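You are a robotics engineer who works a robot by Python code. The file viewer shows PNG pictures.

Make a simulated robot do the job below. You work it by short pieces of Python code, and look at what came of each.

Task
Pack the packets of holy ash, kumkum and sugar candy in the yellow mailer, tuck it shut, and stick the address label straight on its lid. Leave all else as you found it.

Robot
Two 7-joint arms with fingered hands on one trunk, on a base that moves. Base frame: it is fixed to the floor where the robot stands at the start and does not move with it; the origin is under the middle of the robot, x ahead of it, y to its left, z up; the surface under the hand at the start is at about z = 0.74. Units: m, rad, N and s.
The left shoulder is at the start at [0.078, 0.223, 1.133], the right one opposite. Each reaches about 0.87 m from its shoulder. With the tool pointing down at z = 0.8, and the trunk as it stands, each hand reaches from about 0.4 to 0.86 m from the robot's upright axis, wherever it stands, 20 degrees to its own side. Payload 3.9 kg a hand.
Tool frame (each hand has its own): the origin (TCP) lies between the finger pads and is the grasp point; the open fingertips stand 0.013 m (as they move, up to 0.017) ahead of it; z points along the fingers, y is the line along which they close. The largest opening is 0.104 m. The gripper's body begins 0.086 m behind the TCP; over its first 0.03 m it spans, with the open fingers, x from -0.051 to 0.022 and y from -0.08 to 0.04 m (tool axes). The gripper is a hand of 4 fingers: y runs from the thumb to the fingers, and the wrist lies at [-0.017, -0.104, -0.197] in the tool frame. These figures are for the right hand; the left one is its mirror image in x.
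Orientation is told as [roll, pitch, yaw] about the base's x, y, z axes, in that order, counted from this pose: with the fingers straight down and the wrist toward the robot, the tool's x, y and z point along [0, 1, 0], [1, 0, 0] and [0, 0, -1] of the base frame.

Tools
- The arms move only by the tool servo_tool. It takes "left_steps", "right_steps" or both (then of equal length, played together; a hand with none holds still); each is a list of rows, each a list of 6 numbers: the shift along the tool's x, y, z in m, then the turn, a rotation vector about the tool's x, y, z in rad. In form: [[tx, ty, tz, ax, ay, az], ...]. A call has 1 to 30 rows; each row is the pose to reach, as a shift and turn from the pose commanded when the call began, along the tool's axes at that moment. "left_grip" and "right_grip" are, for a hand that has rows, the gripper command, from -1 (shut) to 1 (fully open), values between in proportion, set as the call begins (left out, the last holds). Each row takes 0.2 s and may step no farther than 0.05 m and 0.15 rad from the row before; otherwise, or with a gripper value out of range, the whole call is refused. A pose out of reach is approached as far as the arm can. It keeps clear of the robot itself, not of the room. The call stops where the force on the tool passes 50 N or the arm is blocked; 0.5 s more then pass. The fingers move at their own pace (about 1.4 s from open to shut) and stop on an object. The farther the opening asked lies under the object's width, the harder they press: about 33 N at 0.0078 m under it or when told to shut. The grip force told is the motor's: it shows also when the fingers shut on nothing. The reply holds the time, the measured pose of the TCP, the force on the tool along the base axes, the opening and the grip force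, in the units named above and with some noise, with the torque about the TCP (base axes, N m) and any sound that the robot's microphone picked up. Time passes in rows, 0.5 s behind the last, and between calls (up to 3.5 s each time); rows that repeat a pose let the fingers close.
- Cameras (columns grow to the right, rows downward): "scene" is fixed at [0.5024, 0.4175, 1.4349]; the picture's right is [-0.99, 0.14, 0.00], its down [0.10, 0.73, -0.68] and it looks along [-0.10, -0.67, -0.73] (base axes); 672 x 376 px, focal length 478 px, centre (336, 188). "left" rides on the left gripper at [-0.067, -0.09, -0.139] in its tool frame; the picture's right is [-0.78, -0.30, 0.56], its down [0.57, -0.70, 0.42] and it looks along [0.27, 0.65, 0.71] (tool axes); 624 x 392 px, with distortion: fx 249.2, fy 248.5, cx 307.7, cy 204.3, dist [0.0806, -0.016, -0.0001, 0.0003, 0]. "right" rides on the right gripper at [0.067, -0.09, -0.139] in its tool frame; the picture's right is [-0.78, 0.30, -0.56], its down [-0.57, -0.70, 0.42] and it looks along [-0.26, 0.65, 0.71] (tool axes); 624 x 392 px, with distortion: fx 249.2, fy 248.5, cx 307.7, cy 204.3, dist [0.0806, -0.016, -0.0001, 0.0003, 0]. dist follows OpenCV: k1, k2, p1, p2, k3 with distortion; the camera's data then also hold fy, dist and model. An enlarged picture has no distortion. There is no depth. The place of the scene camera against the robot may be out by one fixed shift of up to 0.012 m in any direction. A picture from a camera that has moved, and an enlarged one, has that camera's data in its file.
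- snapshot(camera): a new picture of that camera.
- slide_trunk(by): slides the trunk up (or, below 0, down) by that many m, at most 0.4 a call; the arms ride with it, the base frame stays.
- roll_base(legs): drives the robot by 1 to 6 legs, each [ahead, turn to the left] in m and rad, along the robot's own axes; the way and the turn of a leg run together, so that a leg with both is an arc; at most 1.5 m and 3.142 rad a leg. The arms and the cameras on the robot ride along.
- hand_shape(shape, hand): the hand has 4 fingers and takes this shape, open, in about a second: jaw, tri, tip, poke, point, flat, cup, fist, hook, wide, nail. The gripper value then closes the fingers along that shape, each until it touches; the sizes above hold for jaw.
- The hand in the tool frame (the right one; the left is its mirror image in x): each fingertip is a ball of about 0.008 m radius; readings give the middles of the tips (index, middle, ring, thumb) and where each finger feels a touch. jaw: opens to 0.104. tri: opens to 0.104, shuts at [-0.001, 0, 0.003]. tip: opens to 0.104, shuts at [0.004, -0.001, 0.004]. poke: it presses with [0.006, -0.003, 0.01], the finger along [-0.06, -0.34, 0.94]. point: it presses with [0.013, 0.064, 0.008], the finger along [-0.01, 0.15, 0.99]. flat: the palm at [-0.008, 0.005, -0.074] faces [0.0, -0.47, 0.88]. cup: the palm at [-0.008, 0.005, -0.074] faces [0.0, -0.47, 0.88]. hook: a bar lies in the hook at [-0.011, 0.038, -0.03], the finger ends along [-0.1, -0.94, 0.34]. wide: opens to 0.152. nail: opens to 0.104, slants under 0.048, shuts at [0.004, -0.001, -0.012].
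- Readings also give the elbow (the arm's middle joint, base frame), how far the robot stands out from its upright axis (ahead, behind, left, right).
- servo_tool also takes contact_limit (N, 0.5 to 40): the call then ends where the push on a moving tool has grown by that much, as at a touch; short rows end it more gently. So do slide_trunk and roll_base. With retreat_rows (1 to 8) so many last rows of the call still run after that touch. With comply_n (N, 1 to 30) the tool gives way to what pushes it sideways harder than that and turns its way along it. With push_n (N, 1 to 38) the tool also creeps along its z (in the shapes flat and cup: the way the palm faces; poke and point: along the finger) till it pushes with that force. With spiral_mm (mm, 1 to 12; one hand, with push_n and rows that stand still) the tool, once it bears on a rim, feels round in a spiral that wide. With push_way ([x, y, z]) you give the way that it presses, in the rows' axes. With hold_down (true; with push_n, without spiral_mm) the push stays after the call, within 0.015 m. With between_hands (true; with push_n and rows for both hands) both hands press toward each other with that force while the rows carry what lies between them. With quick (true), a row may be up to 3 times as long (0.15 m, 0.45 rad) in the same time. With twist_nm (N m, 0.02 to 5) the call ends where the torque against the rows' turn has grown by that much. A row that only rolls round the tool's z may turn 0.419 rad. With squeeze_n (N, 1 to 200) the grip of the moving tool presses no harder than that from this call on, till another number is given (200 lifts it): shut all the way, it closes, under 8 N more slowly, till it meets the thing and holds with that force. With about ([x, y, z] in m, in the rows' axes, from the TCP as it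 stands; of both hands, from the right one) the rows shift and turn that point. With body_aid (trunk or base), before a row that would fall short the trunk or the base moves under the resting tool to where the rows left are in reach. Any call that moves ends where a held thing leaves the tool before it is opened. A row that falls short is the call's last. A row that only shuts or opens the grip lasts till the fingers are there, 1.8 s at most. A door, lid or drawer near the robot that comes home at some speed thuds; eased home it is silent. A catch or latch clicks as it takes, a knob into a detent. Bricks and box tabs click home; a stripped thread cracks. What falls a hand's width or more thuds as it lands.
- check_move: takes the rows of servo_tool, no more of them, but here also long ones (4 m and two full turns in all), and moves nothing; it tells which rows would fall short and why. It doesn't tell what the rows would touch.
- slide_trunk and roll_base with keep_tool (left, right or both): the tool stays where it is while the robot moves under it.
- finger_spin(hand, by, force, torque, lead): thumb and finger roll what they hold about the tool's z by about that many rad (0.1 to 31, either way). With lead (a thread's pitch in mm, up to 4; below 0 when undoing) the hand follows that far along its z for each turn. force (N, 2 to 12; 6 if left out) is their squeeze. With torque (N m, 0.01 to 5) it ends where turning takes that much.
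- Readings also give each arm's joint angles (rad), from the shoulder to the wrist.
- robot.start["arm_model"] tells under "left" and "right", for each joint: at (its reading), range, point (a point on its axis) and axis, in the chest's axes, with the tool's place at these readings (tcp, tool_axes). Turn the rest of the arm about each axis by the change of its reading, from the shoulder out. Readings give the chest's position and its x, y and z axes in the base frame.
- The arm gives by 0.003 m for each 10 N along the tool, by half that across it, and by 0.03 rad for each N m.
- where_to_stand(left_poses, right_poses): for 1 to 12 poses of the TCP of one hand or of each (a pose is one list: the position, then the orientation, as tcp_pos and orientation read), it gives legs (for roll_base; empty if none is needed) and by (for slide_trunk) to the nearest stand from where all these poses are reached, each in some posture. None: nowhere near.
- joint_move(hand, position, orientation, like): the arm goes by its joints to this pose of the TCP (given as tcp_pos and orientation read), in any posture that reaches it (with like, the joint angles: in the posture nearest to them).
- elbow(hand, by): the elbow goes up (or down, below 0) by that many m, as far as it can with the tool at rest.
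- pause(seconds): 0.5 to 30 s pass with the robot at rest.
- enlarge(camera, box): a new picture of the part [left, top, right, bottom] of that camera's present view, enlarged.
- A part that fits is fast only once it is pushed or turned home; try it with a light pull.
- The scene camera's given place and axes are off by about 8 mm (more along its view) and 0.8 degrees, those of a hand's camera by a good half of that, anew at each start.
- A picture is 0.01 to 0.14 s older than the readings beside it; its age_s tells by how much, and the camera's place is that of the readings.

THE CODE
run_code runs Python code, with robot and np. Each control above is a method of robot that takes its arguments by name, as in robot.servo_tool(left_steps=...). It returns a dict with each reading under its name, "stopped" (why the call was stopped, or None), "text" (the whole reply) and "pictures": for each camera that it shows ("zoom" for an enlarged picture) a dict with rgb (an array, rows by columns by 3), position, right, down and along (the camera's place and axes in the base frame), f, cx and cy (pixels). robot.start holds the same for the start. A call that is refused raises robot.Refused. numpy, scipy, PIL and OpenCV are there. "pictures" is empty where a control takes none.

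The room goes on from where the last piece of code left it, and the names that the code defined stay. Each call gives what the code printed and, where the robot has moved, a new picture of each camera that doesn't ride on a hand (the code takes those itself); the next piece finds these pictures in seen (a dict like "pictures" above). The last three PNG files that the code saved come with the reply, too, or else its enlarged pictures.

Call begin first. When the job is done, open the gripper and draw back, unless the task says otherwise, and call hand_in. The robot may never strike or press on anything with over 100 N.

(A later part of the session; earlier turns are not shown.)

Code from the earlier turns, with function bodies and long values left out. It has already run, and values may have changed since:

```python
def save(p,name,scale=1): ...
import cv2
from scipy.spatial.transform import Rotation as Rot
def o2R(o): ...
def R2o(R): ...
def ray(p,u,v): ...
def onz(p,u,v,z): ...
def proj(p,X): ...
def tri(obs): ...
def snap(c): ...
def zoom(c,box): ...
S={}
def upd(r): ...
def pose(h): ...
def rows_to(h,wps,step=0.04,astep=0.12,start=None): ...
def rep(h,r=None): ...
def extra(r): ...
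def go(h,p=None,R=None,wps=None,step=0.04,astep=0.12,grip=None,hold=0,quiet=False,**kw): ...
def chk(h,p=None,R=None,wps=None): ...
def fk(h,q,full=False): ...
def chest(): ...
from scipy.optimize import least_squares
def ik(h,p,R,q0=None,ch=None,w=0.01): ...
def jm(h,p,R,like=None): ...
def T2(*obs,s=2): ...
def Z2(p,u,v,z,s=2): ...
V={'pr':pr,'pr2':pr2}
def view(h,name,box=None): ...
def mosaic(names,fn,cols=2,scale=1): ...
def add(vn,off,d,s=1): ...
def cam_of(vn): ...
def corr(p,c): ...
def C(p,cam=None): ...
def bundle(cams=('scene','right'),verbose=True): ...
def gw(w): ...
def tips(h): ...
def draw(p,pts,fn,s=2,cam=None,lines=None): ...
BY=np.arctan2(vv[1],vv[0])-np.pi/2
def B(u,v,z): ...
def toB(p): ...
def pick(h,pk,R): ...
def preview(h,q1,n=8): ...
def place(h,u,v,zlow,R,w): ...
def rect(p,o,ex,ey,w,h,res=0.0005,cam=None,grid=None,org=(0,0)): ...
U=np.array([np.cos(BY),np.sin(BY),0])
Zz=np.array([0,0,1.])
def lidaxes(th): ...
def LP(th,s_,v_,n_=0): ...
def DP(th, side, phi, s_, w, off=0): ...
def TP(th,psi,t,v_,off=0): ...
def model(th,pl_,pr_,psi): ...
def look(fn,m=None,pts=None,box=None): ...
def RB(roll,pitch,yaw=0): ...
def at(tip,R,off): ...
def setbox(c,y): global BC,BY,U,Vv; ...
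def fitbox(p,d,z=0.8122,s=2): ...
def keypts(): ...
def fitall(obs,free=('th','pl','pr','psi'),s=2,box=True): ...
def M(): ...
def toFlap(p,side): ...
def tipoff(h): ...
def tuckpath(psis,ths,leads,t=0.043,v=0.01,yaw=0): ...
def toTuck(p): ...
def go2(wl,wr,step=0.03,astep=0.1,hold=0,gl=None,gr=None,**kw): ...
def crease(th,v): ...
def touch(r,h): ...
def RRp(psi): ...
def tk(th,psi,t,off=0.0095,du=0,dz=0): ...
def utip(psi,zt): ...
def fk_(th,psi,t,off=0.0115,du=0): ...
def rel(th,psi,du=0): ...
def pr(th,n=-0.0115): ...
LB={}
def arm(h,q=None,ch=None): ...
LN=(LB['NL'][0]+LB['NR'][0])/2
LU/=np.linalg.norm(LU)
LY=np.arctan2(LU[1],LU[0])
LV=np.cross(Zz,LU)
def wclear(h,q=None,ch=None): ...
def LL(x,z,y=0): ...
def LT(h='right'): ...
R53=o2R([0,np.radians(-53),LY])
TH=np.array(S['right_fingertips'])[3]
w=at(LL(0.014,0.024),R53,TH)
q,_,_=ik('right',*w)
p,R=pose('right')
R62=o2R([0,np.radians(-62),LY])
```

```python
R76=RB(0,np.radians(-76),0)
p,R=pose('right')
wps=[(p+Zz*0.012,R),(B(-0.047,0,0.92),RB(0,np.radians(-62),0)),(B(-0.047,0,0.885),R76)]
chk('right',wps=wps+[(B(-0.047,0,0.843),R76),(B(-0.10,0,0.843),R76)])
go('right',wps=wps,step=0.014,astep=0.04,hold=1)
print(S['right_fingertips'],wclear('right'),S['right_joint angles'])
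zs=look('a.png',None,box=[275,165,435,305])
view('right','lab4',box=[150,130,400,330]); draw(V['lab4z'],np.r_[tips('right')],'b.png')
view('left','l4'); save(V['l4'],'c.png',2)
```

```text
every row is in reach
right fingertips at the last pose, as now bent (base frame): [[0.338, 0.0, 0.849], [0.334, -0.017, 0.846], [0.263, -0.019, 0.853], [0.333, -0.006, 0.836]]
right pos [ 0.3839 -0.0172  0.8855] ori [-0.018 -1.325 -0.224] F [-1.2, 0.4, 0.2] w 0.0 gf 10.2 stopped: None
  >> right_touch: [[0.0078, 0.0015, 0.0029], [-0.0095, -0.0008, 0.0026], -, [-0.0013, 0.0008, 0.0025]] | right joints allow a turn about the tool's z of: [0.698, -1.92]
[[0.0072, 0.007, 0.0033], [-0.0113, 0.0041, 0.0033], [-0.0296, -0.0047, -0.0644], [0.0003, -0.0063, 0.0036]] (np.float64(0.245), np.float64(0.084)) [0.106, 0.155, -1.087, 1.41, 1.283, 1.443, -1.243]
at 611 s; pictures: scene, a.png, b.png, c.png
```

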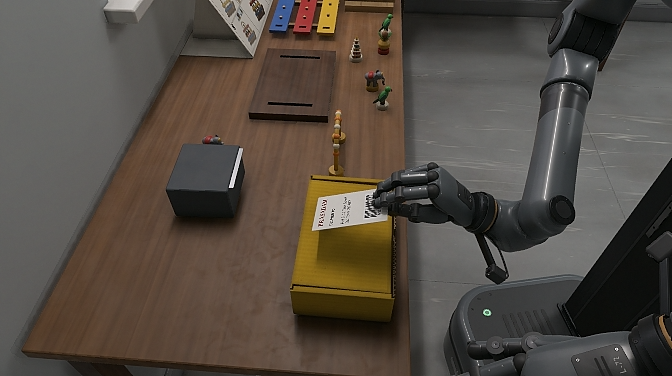

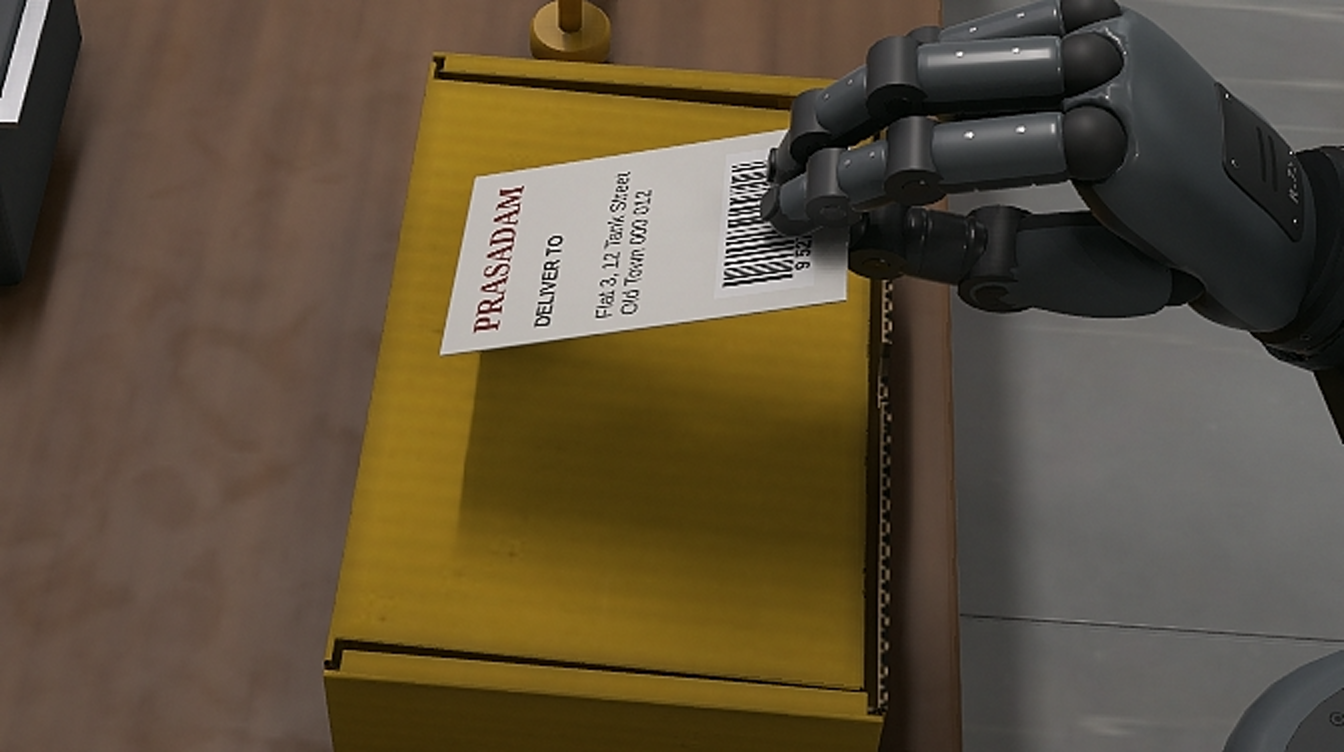

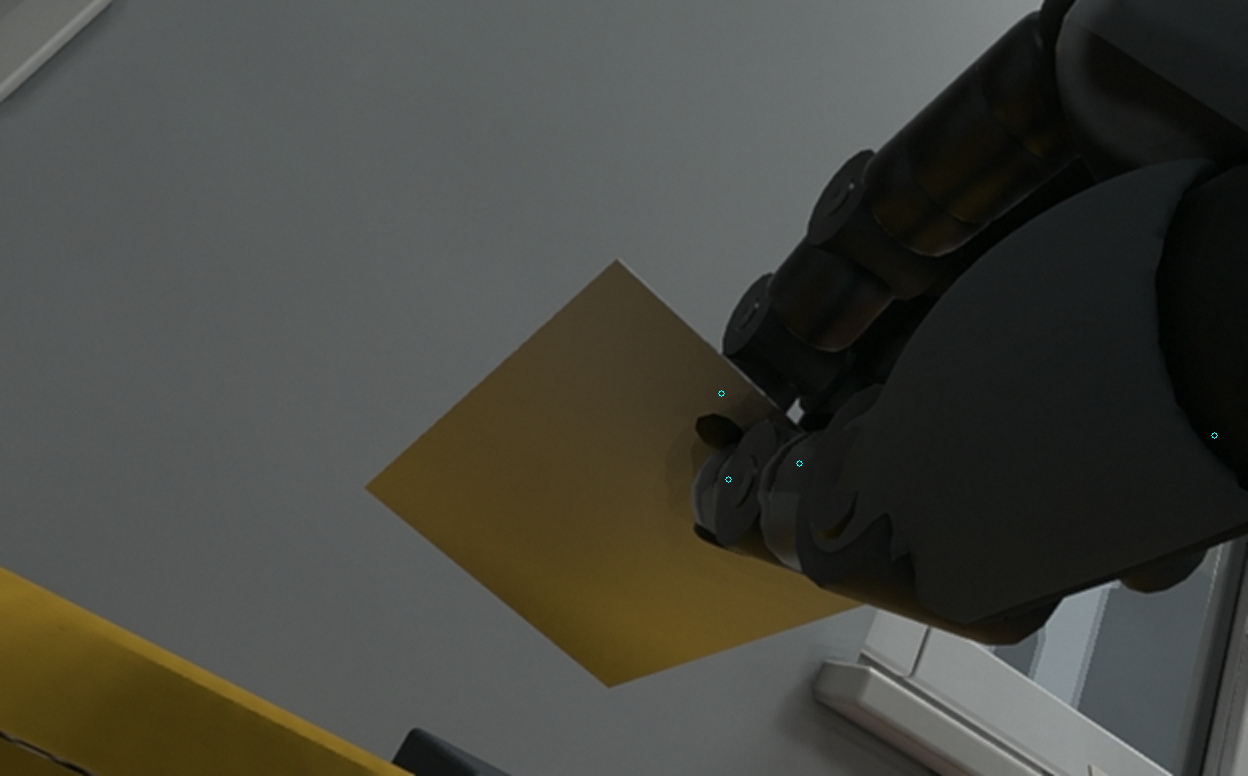

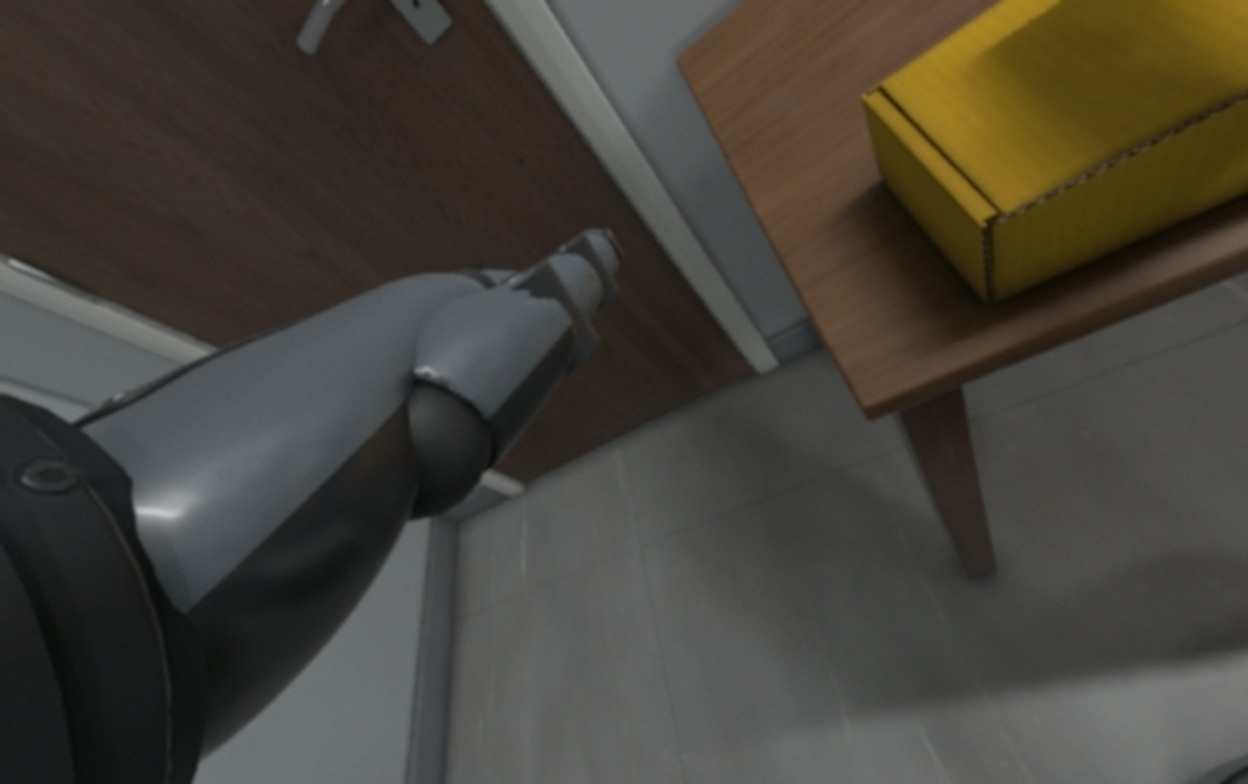

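```python
LW,LLn=0.0765,0.1148
LC={'FL':(LLn/2,LW/2,0),'FR':(LLn/2,-LW/2,0),'NL':(-LLn/2,LW/2,0),'NR':(-LLn/2,-LW/2,0)}
def fitlabel(obs,c0,rv0,s=2):
    cams=[(C(p),d) for p,d in obs]
    def f(x):
        R_=Rot.from_rotvec(x[3:]).as_matrix(); res=[]
        for q,d in cams:
            for k,(u,v) in d.items():
                X=x[:3]+R_@np.array(LC[k]); dist=np.linalg.norm(X-q['position'])
                res+=list((proj(q,X)[0]-((np.array([u,v])+.5)/s-.5))/q['f']*dist*1000)
        return np.array(res)
    r=least_squares(f,np.r_[c0,rv0]); R_=Rot.from_rotvec(r.x[3:]).as_matrix()
    print('res',np.round(r.fun,1))
    Rb=Rot.from_euler('z',BY).as_matrix()
    print('rel. box roll,pitch,yaw deg',np.degrees(Rot.from_matrix(Rb.T@R_).as_euler('xyz')))
    for k in LC: print(k,toB(r.x[:3]+R_@np.array(LC[k])))
    return r.x[:3],R_
fitall([(zs,{'BL':(324,666),'BR':(432,53),'FL':(884,716)}),(V['l4'],{'BL':(862,95),'FL':(986,222),'FLb':(988,303)})],free=())
cl,Rl=fitlabel([(zs,{'FL':(441,355),'FR':(475,177),'NL':(846,300)}),(V['lab4z'],{'FL':(364,487),'FR':(609,688),'NL':(618,259)})],B(0,0,0.87),[0,0.25,BY])
p,R=pose('right'); cT=R.T@(cl-p); RT=R.T@Rl; print(cT,RT)
```

```text
box [ 0.4316 -0.0315] -0.2382 moved [-0.0345 -0.0052] -0.8 {'th': -1.3, 'pl': 92, 'pr': 89, 'psi': 90} res mm [-0.9  0.8 -0.2 -0.6 -3.7 -0.3  4.1  2.1 -1.   2.7  1.3 -0.2]
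res [-0.5 -0.2  0.4 -0.5  0.5 -0.2 -0.3  0.1 -0.5 -0.  -0.1  0. ]
rel. box roll,pitch,yaw deg [ 9.0521 16.8432  1.8377]
FL [0.0496 0.0433 0.8603]
FR [ 0.0486 -0.0323  0.8488]
NL [-0.0602  0.0398  0.8936]
NR [-0.0612 -0.0358  0.8821]
[ 0.0017 -0.0031  0.0461] [[ 0.0351  0.9879 -0.1513]
 [-0.0472  0.1528  0.9871]
 [ 0.9983 -0.0275  0.052 ]]
at 611 s; pictures: none, as the robot has not moved
```

```python
setbox([0.4302,-0.0305],-0.2386)
def place(uf,zf,slope=16,v=0,roll=0,yaw=0):
    Rd=Rot.from_euler('z',BY).as_matrix()@Rot.from_euler('xyz',np.radians([roll,slope,yaw])).as_matrix()
    c=B(uf,v,zf)-Rd[:,0]*LLn/2
    Rh=Rd@RT.T; return c-Rh@cT,Rh
w1=place(0.060,0.845); w2=place(0.060,0.821)
print(toB(w2[0]),R2o(w2[1]))
chk('right',wps=[w1,w2,place(0.06,0.813),(place(0.06,0.813)[0]-U*0.05,w2[1])])
go('right',wps=[w1,w2],step=0.005,astep=0.03,hold=1)
print(S['right_fingertips'],wclear('right'),toB(tips('right')))
zs=look('a.png',None,box=[275,165,435,305])
view('right','lab4',box=[150,130,400,330]); draw(V['lab4z'],np.r_[tips('right')],'b.png')
```

```text
[-0.0394  0.0001  0.8505] [-0.6031 -1.2938  0.3546]
every row is in reach
right fingertips at the last pose, as now bent (base frame): [[0.349, -0.003, 0.846], [0.344, -0.021, 0.846], [0.275, -0.023, 0.856], [0.344, -0.011, 0.835]]
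right pos [ 0.3921 -0.0207  0.8502] ori [-0.588 -1.295  0.342] F [0.7, -0.2, -0.1] w 0.0 gf 10.4 stopped: None
  >> right_touch: [[0.0073, 0.0024, 0.0034], [-0.0099, -0.0017, 0.0026], -, [-0.0018, -0.0002, 0.0035]] | right joints allow a turn about the tool's z of: [0.524, -1.745]
[[0.0072, 0.007, 0.0033], [-0.0113, 0.0041, 0.0033], [-0.0296, -0.0047, -0.0644], [0.0003, -0.0063, 0.0036]] (np.float64(0.229), np.float64(0.066)) [[-0.0346  0.0086  0.8551]
 [-0.0351 -0.0101  0.8551]
 [-0.1028 -0.0279  0.8647]
 [-0.0373 -0.0002  0.8433]]
at 614 s; pictures: scene, a.png, b.png
```

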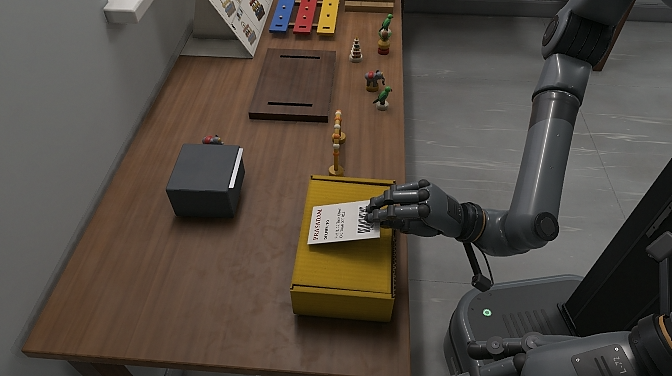

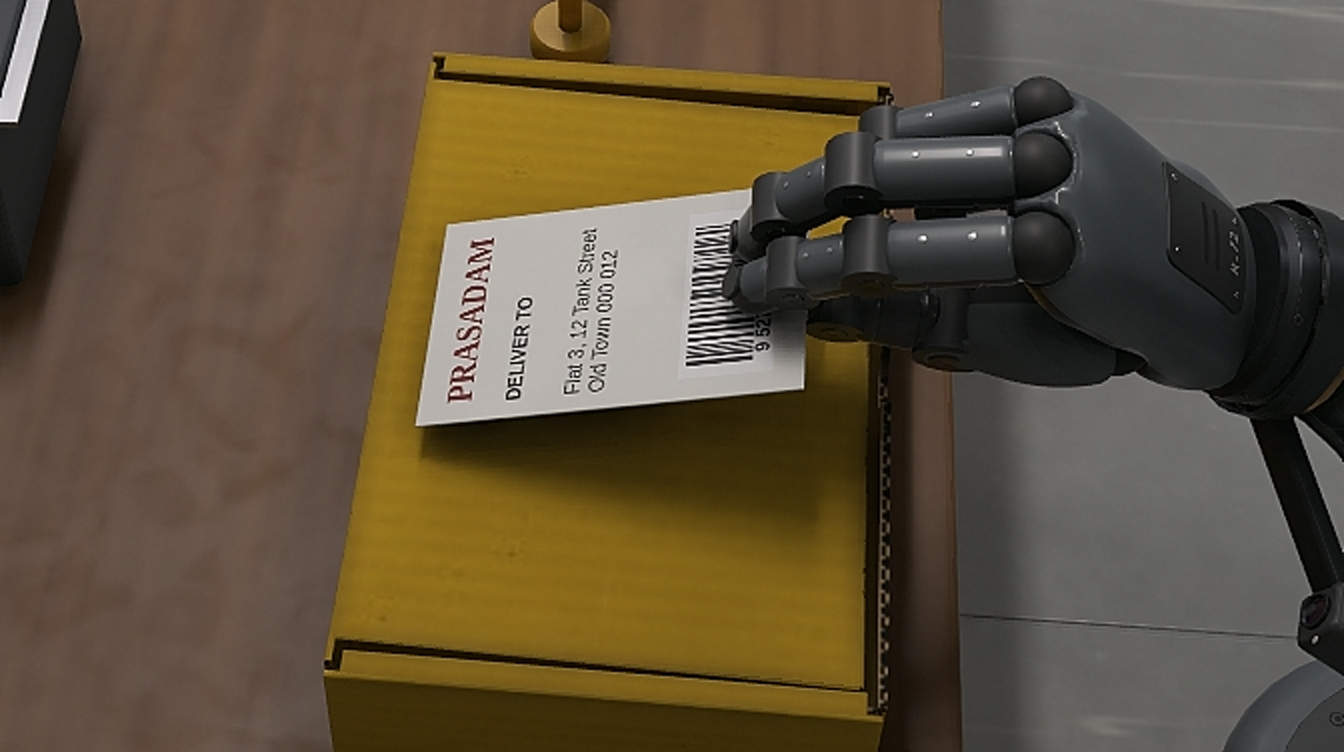

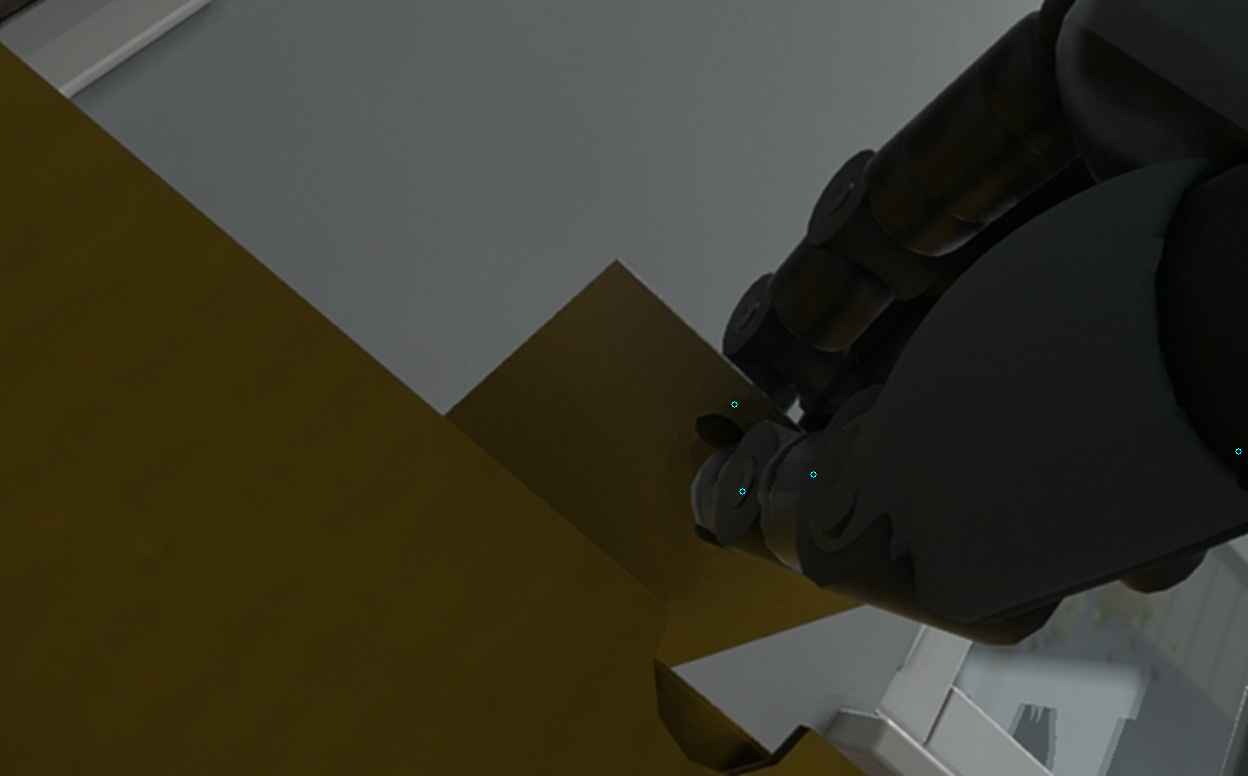

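```python
cl,Rl=fitlabel([(zs,{'FL':(416,426),'FR':(447,224),'NL':(804,388)}),(V['lab4z'],{'NL':(618,259)})],B(0,0,0.84),[0,0.25,BY])
def edgefit(pic,z,u0,v0,axis,half=0.004,span=(-0.03,0.03),ch=None,n=25):
    # find strongest step across an edge near a nominal line on plane z; axis 'u': edge at u=u0 running along v
    q=C(pic); im=cv2.GaussianBlur(pic['rgb'].astype(np.float32),(0,0),0.7); out=[]
    ts=np.arange(-half,half,0.0001)
    for s in np.linspace(*span,n):
        zz=z(s) if callable(z) else z
        X=np.array([B(u0+t,v0+s,zz) if axis=='u' else B(u0+s,v0+t,zz) for t in ts]); uv=proj(q,X).astype(np.float32)
        val=cv2.remap(im,uv[None,:,0],uv[None,:,1],cv2.INTER_LINEAR)[0]
        sig=ch(val) if ch else val.sum(1)
        g=np.abs(np.gradient(np.convolve(sig,np.ones(5)/5,'same')))[6:-6]; k=np.argmax(g); sl=slice(max(0,k-4),k+5)
        out.append((s,(ts[6:-6][sl]*g[sl]).sum()/g[sl].sum()))
    o=np.array(out); a,b=np.polyfit(o[:,0],o[:,1],1); res=o[:,1]-a*o[:,0]-b
    keep=np.abs(res)<max(0.0003,2*np.median(np.abs(res))); a,b=np.polyfit(o[keep,0],o[keep,1],1)
    ang=np.degrees(-a if axis=='u' else a)
    return round((u0 if axis=='u' else v0)+b,4),round(ang,2),round(float(np.std(res))*1000,2)
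yel=lambda v:v[:,1]-v[:,2]; blue=lambda v:v[:,2]
print('lid back edge',edgefit(zs,0.814,0.0745,0,'u',span=(-0.09,0.09),ch=yel))
print('label far edge',edgefit(zs,0.821,0.060,0,'u',span=(-0.03,0.03),ch=blue))
r=upd(robot.hand_shape(shape='point',hand='left')); print(S['left_fingertips'])
PT=np.array(S['left_fingertips'])[0]
for yaw in(-1.0,-1.3):
  for pit in(-25,-40):
    RLp=RB(0,np.radians(pit),yaw); w=at(B(0.047,0,0.826),RLp,PT)
    q,e1,e2=ik('left',*w); P_,A_=arm('left',q); print(yaw,pit,q,round(e1,4),toB(P_[5]),A_[5],P_[3],wclear('left',q),toB(np.array(S['left_fingertips'])@RLp.T+w[0])[1:])
```

```text
res [-0.5  0.3  0.3 -0.1 -0.1  0.6  0.8  0.1]
rel. box roll,pitch,yaw deg [-0.1631 16.5219 -0.1607]
FL [0.0603 0.0399 0.8206]
FR [ 0.0602 -0.0366  0.8208]
NL [-0.0497  0.0402  0.8532]
NR [-0.0499 -0.0363  0.8534]
lid back edge (np.float64(0.0754), np.float64(0.07), 0.13)
label far edge (np.float64(0.0604), np.float64(0.29), 0.13)
[[-0.0127, 0.065, 0.0], [0.0115, -0.0077, -0.0529], [0.0304, -0.0102, -0.0568], [-0.0219, 0.0373, -0.0221]]
-1.0 -25 [ 0.4354  0.2836 -0.4365  1.1969  1.447  -0.8879 -1.2627] 0.0 [-0.0561  0.215   0.9325] [-0.1406 -0.522   0.8413] [0.1027 0.2798 1.0413] (np.float64(0.315), np.float64(0.048)) [[0.0197 0.0873 0.8432]
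 [0.0335 0.1008 0.8457]
 [0.0206 0.024  0.8343]]
-1.0 -40 [ 0.6832  0.373  -1.3424  0.6135  0.0763  0.872   0.7246] 0.0001 [-0.0667  0.2314  0.8677] [-0.7564 -0.1034 -0.6458] [0.1493 0.2793 1.075 ] (np.float64(0.318), np.float64(0.019)) [[0.0189 0.0886 0.8198]
 [0.0324 0.1025 0.8212]
 [0.0201 0.0248 0.8251]]
-1.3 -25 [ 0.8696  0.1098 -0.1802  0.4289  1.4701 -1.2493 -1.7723] 0.0004 [0.0115 0.2357 0.9329] [ 0.2147 -0.4538  0.8648] [0.1986 0.2109 1.1203] (np.float64(0.322), np.float64(0.054)) [[0.0467 0.0915 0.8432]
 [0.0639 0.1003 0.8457]
 [0.0289 0.0307 0.8343]]
-1.3 -40 [ 0.986   0.1875 -2.5656  0.3521  1.1601  1.2227  0.6424] 0.0179 [-0.0226  0.2428  0.89  ] [-0.7928  0.0839 -0.6036] [0.1892 0.2264 1.108 ] (np.float64(0.321), np.float64(0.034)) [[0.0463 0.0929 0.8198]
 [0.0634 0.1022 0.8212]
 [0.0287 0.0317 0.8251]]
at 615 s; pictures: scene
```

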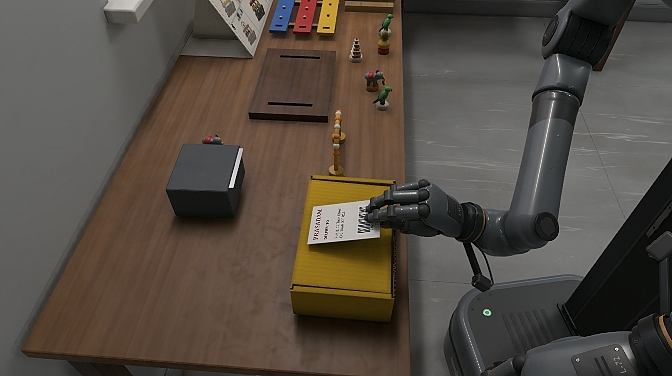

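```python
p,R=pose('right')
go('right',p-Zz*0.008,R,step=0.002,hold=2,contact_limit=3)
print(S['right_fingertips'],toB(tips('right')))
RLp=RB(0,np.radians(-8),-0.9)
wa=at(B(0.047,0.06,0.90),RLp,PT); wb=at(B(0.047,0.0015,0.842),RLp,PT)
chk('left',wps=[wa,wb,at(B(0.047,0.0015,0.82),RLp,PT)])
go('left',wps=[wa],step=0.03,astep=0.08)
print(S['left_joint angles'],wclear('left'))
go('left',wps=[wb],step=0.012,hold=1,contact_limit=3)
print(S['left_fingertips'],toB(tips('left')),wclear('left'))
zs=look('a.png',None,pts=tips('left'),box=[275,165,435,305])
view('left','l5'); draw(V['l5'],tips('left'),'b.png')
```

```text
right pos [ 0.391  -0.021   0.8412] ori [-0.589 -1.296  0.34 ] F [0.0, 0.1, 0.3] w 0.0 gf 10.1 stopped: None
  >> left_mean force: [0.02, -0.03, -0.03] | right_mean force: [0.13, 0.23, -0.24] | right_touch: [[0.0087, 0.002, 0.0029], [-0.0098, -0.0019, 0.0032], -, [-0.0018, 0.0005, 0.003]] | right joints allow a turn about the tool's z of: [0.349, -1.396]
[[0.0072, 0.007, 0.0033], [-0.0113, 0.0041, 0.0033], [-0.0296, -0.0047, -0.0644], [0.0003, -0.0063, 0.0036]] [[-0.0356  0.008   0.8461]
 [-0.0361 -0.0107  0.8461]
 [-0.1039 -0.0282  0.8557]
 [-0.0383 -0.0008  0.8343]]
every row is in reach
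left fingertips at the last pose, as now bent (base frame): [[0.475, -0.036, 0.814], [0.465, 0.04, 0.864], [0.481, 0.052, 0.868], [0.455, -0.009, 0.839]]
left pos [0.4755 0.0779 0.8889] ori [-0.001 -0.136 -1.137] F [0.2, 0.4, 0.0] w 0.0 gf 0.0 stopped: None
  >> right_touch: [[0.0085, 0.0022, 0.0035], [-0.0098, -0.0007, 0.0035], -, [-0.0018, -0.0001, 0.0022]] | left joints allow a turn about the tool's z of: [1.571, 0.0]
[0.862, 0.894, -1.169, 1.623, 1.508, -0.581, -0.45] (np.float64(0.384), np.float64(0.168))
left pos [0.4607 0.0267 0.8326] ori [-0.002 -0.136 -1.134] F [0.9, 0.7, 0.1] w 0.0 gf 0.0 stopped: None
  >> right_touch: [[0.0078, 0.0018, 0.0029], [-0.0103, -0.0009, 0.0028], -, [-0.0009, 0.0003, 0.0037]] | left joints allow a turn about the tool's z of: [1.222, 0.0]
[[-0.0128, 0.0629, -0.0001], [0.0105, -0.0077, -0.0552], [0.0303, -0.0105, -0.0618], [-0.0193, 0.03, -0.0263]] [[0.0451 0.0062 0.8413]
 [0.015  0.0812 0.8862]
 [0.0281 0.0965 0.8923]
 [0.0174 0.0303 0.8628]] (np.float64(0.311), np.float64(0.101))
at 624 s; pictures: scene, a.png, b.png
```

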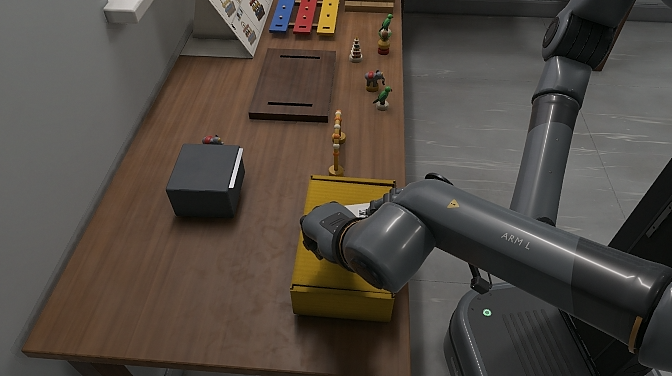

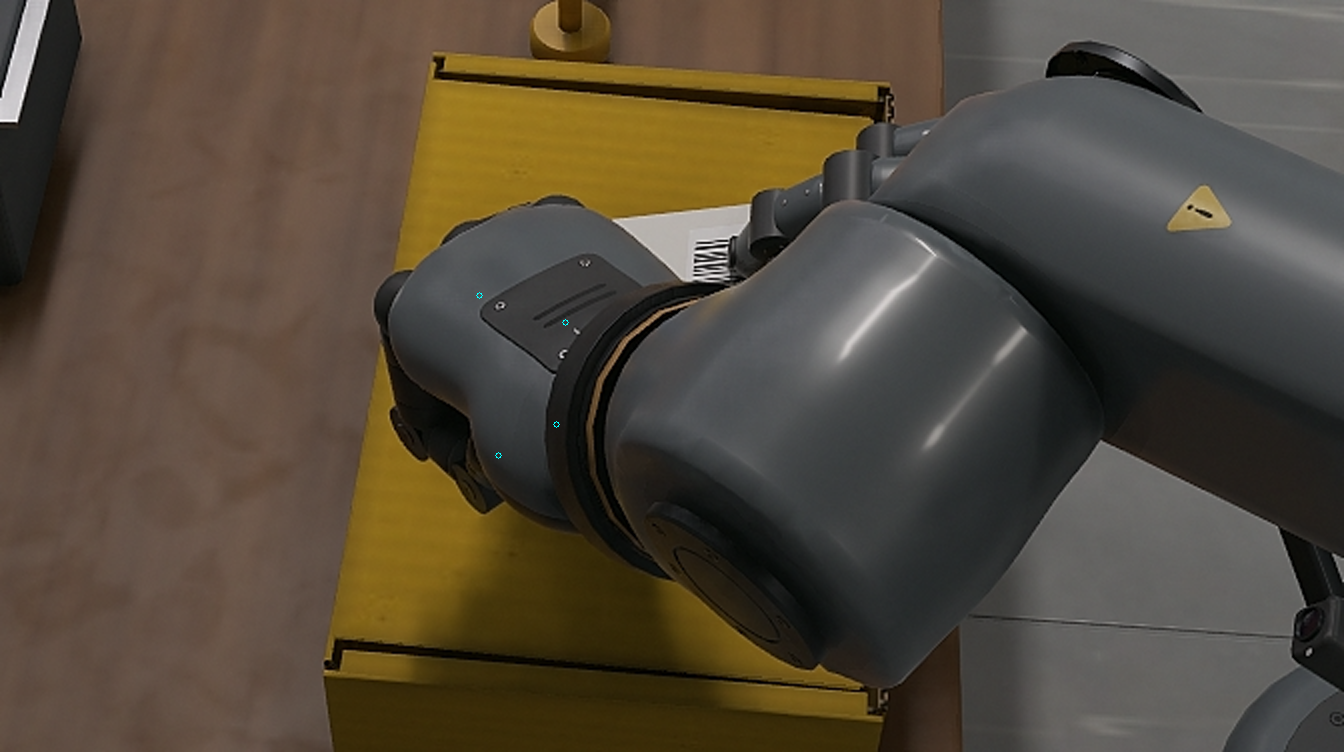

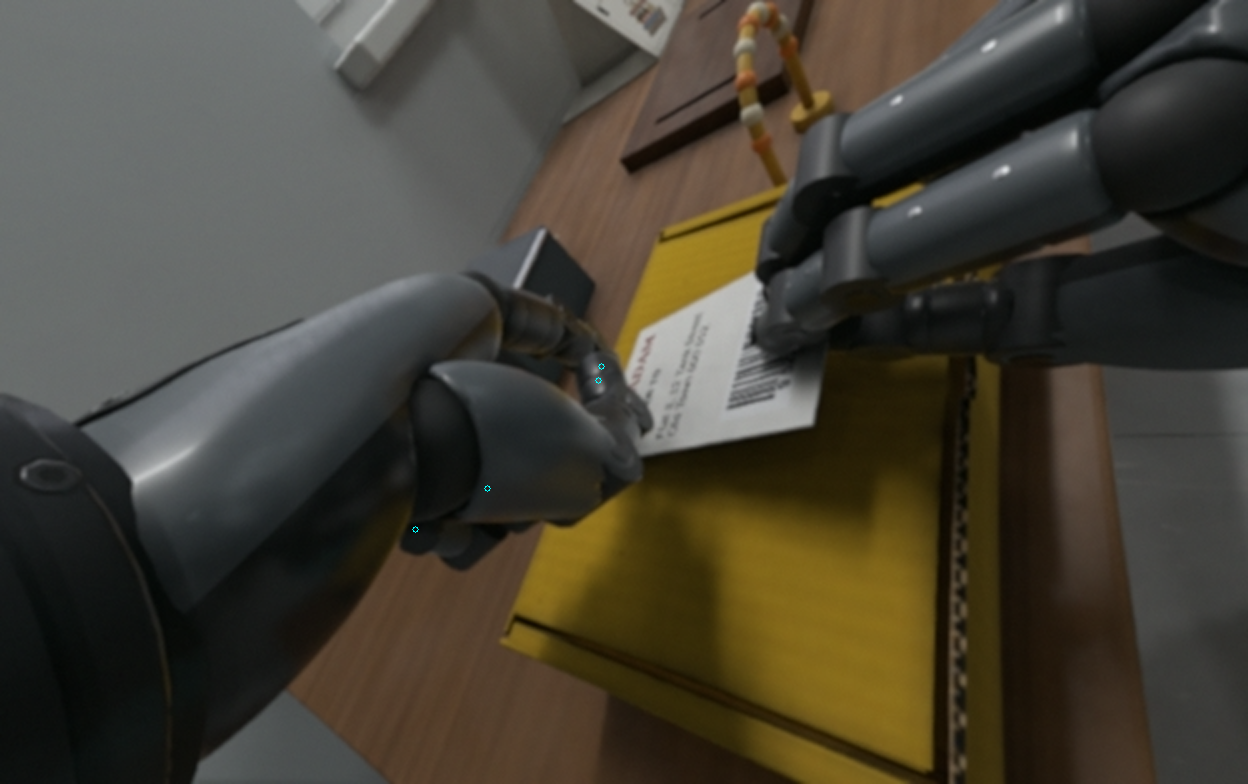

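```python
PT=np.array(S['left_fingertips'])[0]
for zb in [0.831,0.829,0.8275,0.826,0.825,0.824,0.823,0.822,0.821]:
    r=go('left',wps=[at(B(0.047,0.001,zb),RLp,PT)],step=0.003,hold=3,quiet=True)
    print(zb,toB(tips('left')[0]),S['left_fingertips'][0],r.get('left_touch'),r.get('left_mean force'),r.get('right_mean force'))
    if r.get('left_touch') and r['left_touch'][0] is not None and r['left_mean force'][2]>0.8: break
    if r['left_mean force'][2]>1.5: break
view('left','l5',box=[230,100,510,330]); draw(V['l5z'],tips('left'),'b.png')
```

```text
0.831 [ 0.0482 -0.      0.8317] [-0.0128, 0.0629, -0.0001] None [-0.16, -0.15, 0.12] [0.26, -0.03, -0.05]
0.829 [0.0452 0.0011 0.8278] [-0.0128, 0.0629, -0.0001] None [-0.06, -0.22, -0.12] [0.21, 0.19, -0.25]
0.8275 [0.0485 0.0006 0.8279] [-0.0128, 0.0629, -0.0001] None [0.17, -0.19, -0.08] [0.11, -0.19, 0.45]
0.826 [0.0468 0.0007 0.8259] [-0.0128, 0.0629, -0.0001] None [0.35, -0.15, 0.15] [0.18, 0.03, 0.11]
0.825 [0.0464 0.0013 0.8252] [-0.0128, 0.0629, -0.0001] [[-0.0142, 0.061, 0.006], None, None, None] [0.08, 0.39, 0.45] [0.06, 0.2, -0.17]
0.824 [0.0474 0.0012 0.8248] [-0.0128, 0.0629, -0.0001] [[-0.0137, 0.0608, 0.0057], None, None, None] [0.15, -0.12, 1.17] [0.24, -0.03, 0.1]
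at 631 s; pictures: scene, b.png
```

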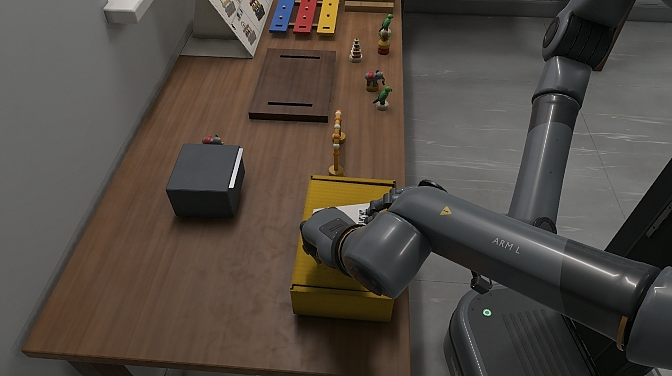

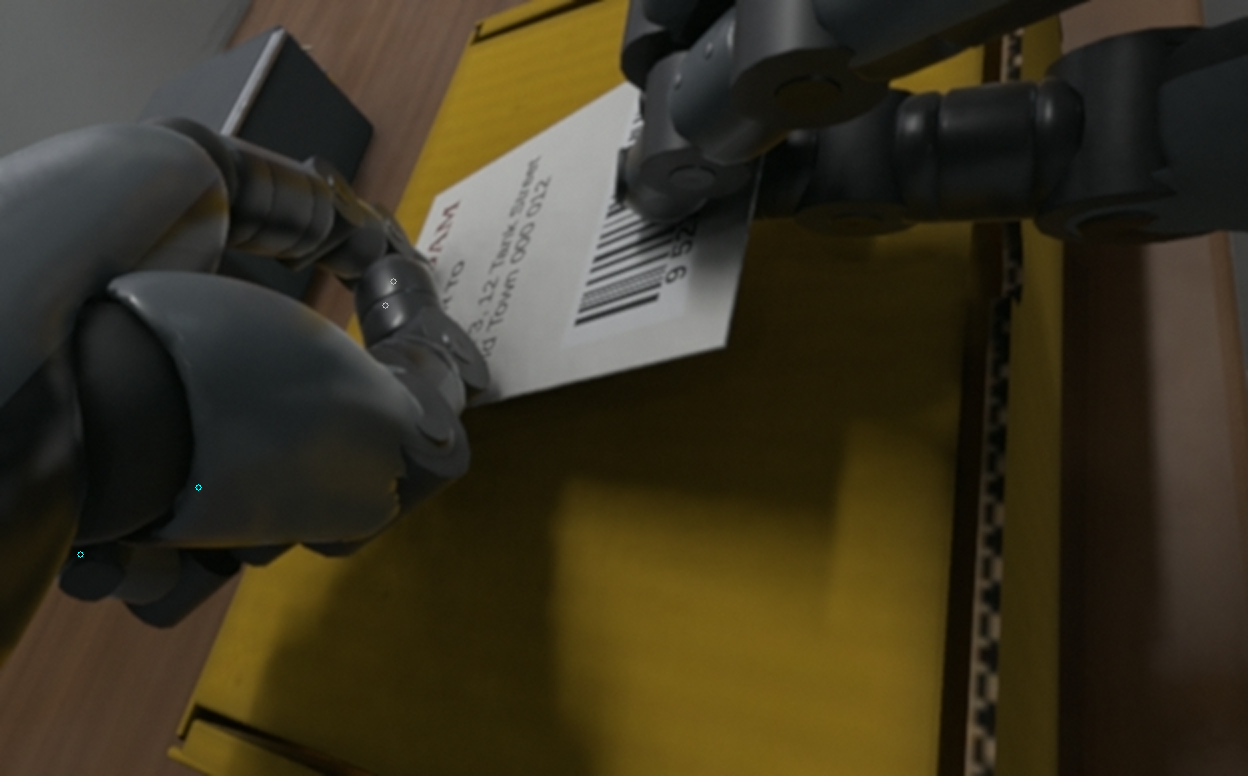

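```python
p,R=pose('right')
r=go('right',p+Zz*0.004,R,step=0.002,grip=gw(0.010),hold=4)
print(S['right_fingertips'],toB(tips('right')))
view('left','l6',box=[230,100,510,330]); draw(V['l6z'],tips('left'),'b.png')
```

```text
right pos [ 0.3915 -0.0219  0.8466] ori [-0.588 -1.296  0.341] F [0.6, 0.5, 0.1] w 0.0091 gf 0.0 stopped: None
  >> left_mean force: [0.13, -0.13, 0.73] | left_touch: [[-0.0141, 0.0592, 0.0053], -, -, -] | right_mean force: [-0.1, -0.06, -0.18] | right joints allow a turn about the tool's z of: [0.349, -1.745]
[[0.0082, 0.0126, 0.0043], [-0.0112, 0.0127, 0.0041], [-0.0303, -0.0069, -0.0551], [0.0004, -0.0136, 0.0033]] [[-0.0327  0.0091  0.8565]
 [-0.0327 -0.0101  0.8596]
 [-0.0946 -0.0304  0.857 ]
 [-0.0395 -0.0025  0.8327]]
at 633 s; pictures: scene, b.png
```

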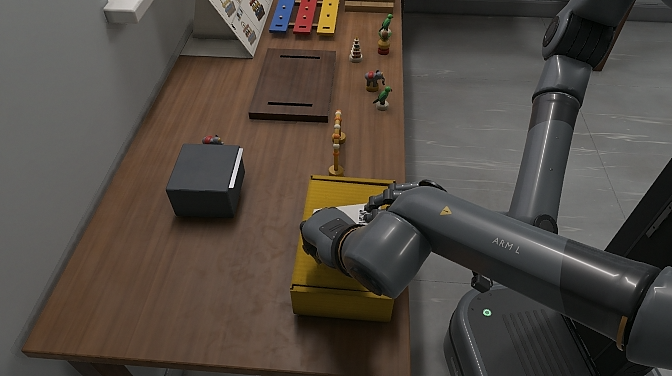

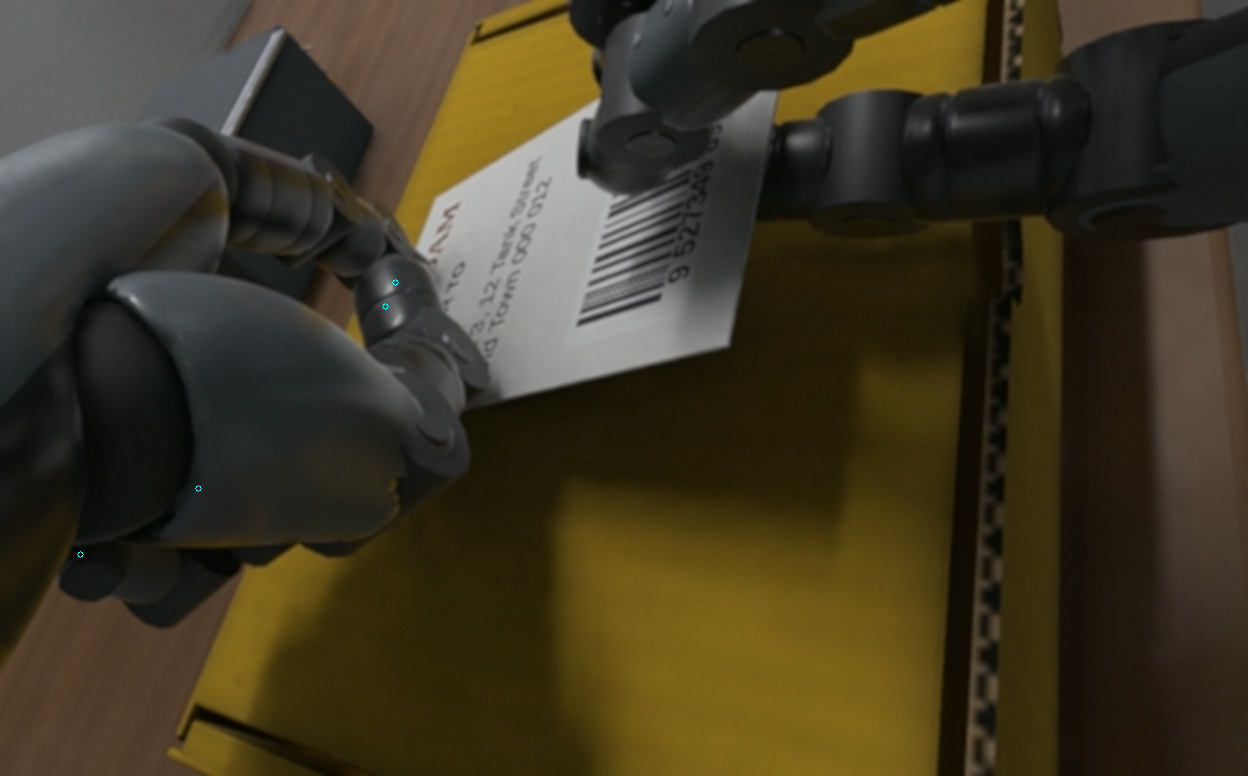

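```python
r=go('left',wps=[at(B(0.047,0.001,0.8232),RLp,PT)],step=0.003,hold=2)
p,R=pose('right')
r=go('right',p-U*0.010+Zz*0.001,R,step=0.002,hold=2)
print(toB(tips('right')))
view('left','l7',box=[230,100,510,330]); draw(V['l7z'],tips('left'),'b.png')
```

```text
left pos [0.4617 0.0203 0.8152] ori [ 0.003 -0.144 -1.146] F [0.6, 0.3, 1.9] w 0.0963 gf 0.1 stopped: None
  >> left_mean force: [0.42, -0.19, 1.09] | left_touch: [[-0.0144, 0.0609, 0.006], -, -, -] | right_mean force: [-0.02, 0.18, -0.13] | left joints allow a turn about the tool's z of: [1.047, 0.0]
right pos [ 0.381  -0.0193  0.8467] ori [-0.588 -1.293  0.343] F [0.1, 0.4, 0.2] w 0.0092 gf 0.0 stopped: None
  >> left_mean force: [0.16, -0.26, 1.3] | left_touch: [[-0.0144, 0.0593, 0.0058], -, -, -] | right_mean force: [0.01, 0.07, -0.2] | right joints allow a turn about the tool's z of: [0.524, -1.745]
[[-0.0435  0.0092  0.8566]
 [-0.0434 -0.01    0.8597]
 [-0.1044 -0.0297  0.8566]
 [-0.0508 -0.0028  0.8327]]
at 636 s; pictures: scene, b.png
```

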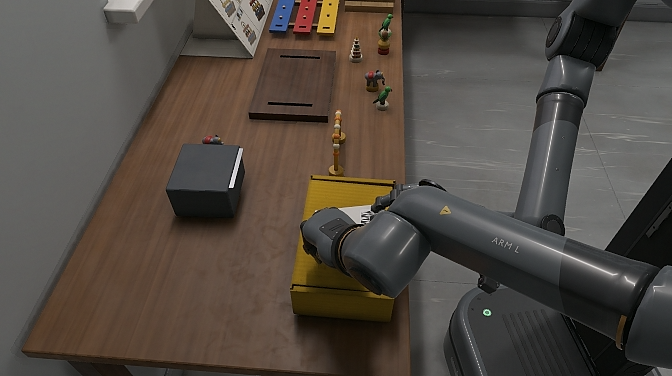

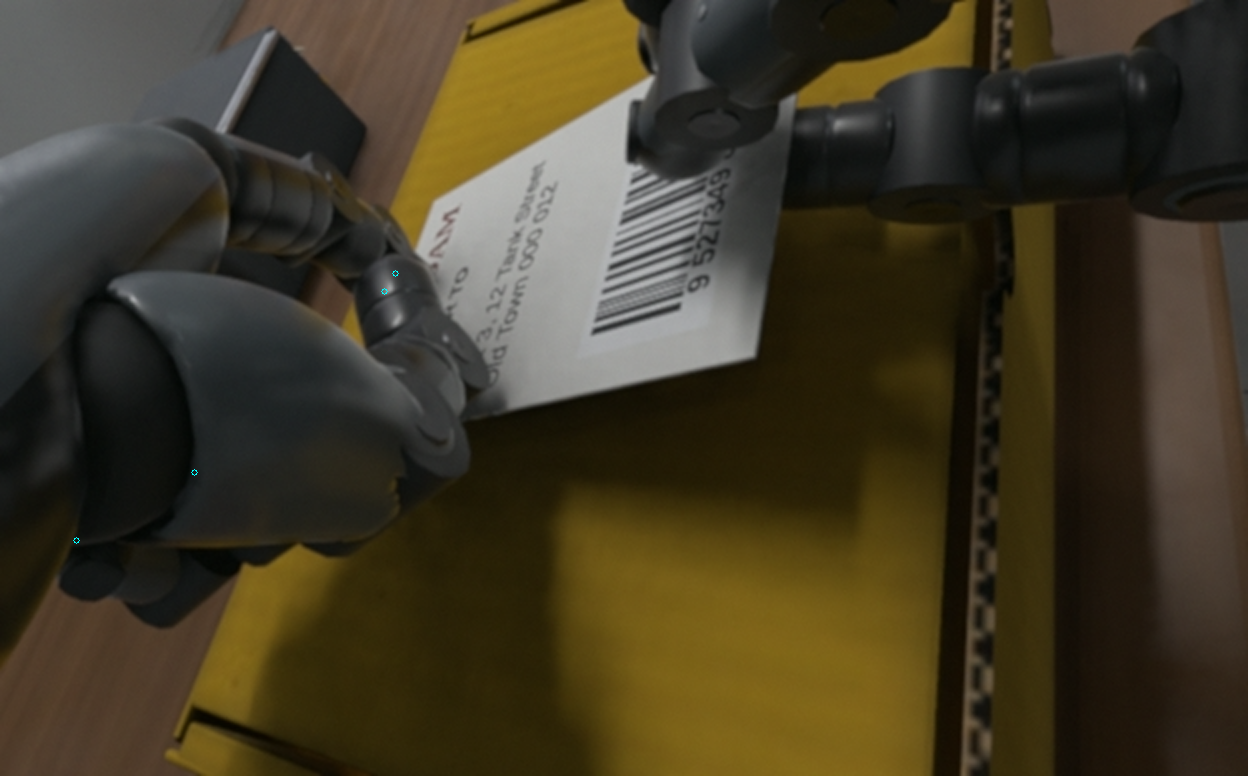

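```python
def lab_from_left(pic,FR,NL,BLc,BRc):
    q=C(pic)
    bl=Z2(q,*BLc,0.8135); br=Z2(q,*BRc,0.8135)
    v=(bl-br); v/=np.linalg.norm(v); u=np.cross(v,Zz); o=(bl+br)/2-u*0.0745
    fr=Z2(q,*FR,0.8135)
    best=min((abs(np.linalg.norm(Z2(q,*NL,z_)-fr)-np.hypot(LW,LLn)),z_) for z_ in np.arange(0.81,0.86,0.0002))
    nl=Z2(q,*NL,best[1]); h=best[1]-0.8135
    f=lambda X:np.array([(X-o)@u,(X-o)@v,X[2]])
    d=f(nl)-f(fr); yaw=np.degrees(np.arctan2(d[1],d[0])-np.arctan2(LW,-np.sqrt(LLn**2-h**2)))
    print('box back len',round(np.linalg.norm(bl-br),4),'FR',f(fr),'NL',f(nl),'yaw',round(yaw,2))
lab_from_left(V['l5z'],(437,195),(725,347),(168,750),(478,22))
lab_from_left(V['l6z'],(438,196),(730,347),(168,750),(478,22))
lab_from_left(V['l7z'],(437,199),(757,358),(165,753),(470,21))
```

```text
box back len 0.2353 FR [ 0.06   -0.039   0.8135] NL [-0.0504  0.0385  0.8432] yaw -0.45
box back len 0.2353 FR [ 0.0594 -0.0384  0.8135] NL [-0.0512  0.0386  0.8434] yaw -0.26
box back len 0.2316 FR [ 0.0566 -0.0359  0.8135] NL [-0.0545  0.0405  0.8426] yaw 0.05
at 636 s; pictures: none, as the robot has not moved
```

```python
p,R=pose('right')
r=go('right',wps=[(p-U*0.04+Zz*0.001,R),(p-U*0.06+Zz*0.003,R)],step=0.045,hold=2)
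print(toB(tips('right')))
view('left','l8',box=[230,100,510,330]); draw(V['l8z'],tips('left'),'b.png')
```

```text
right pos [ 0.3237 -0.0053  0.8495] ori [-0.589 -1.295  0.34 ] F [-0.2, -0.2, -0.4] w 0.0092 gf 0.1 stopped: None
  >> left_mean force: [0.06, -0.11, -0.09] | right_mean force: [-0.19, -0.19, 0.21] | right joints allow a turn about the tool's z of: [0.524, -1.396]
[[-0.1024  0.0092  0.8594]
 [-0.1025 -0.01    0.8625]
 [-0.1635 -0.0294  0.8593]
 [-0.1098 -0.0027  0.8355]]
at 638 s; pictures: scene, b.png
```

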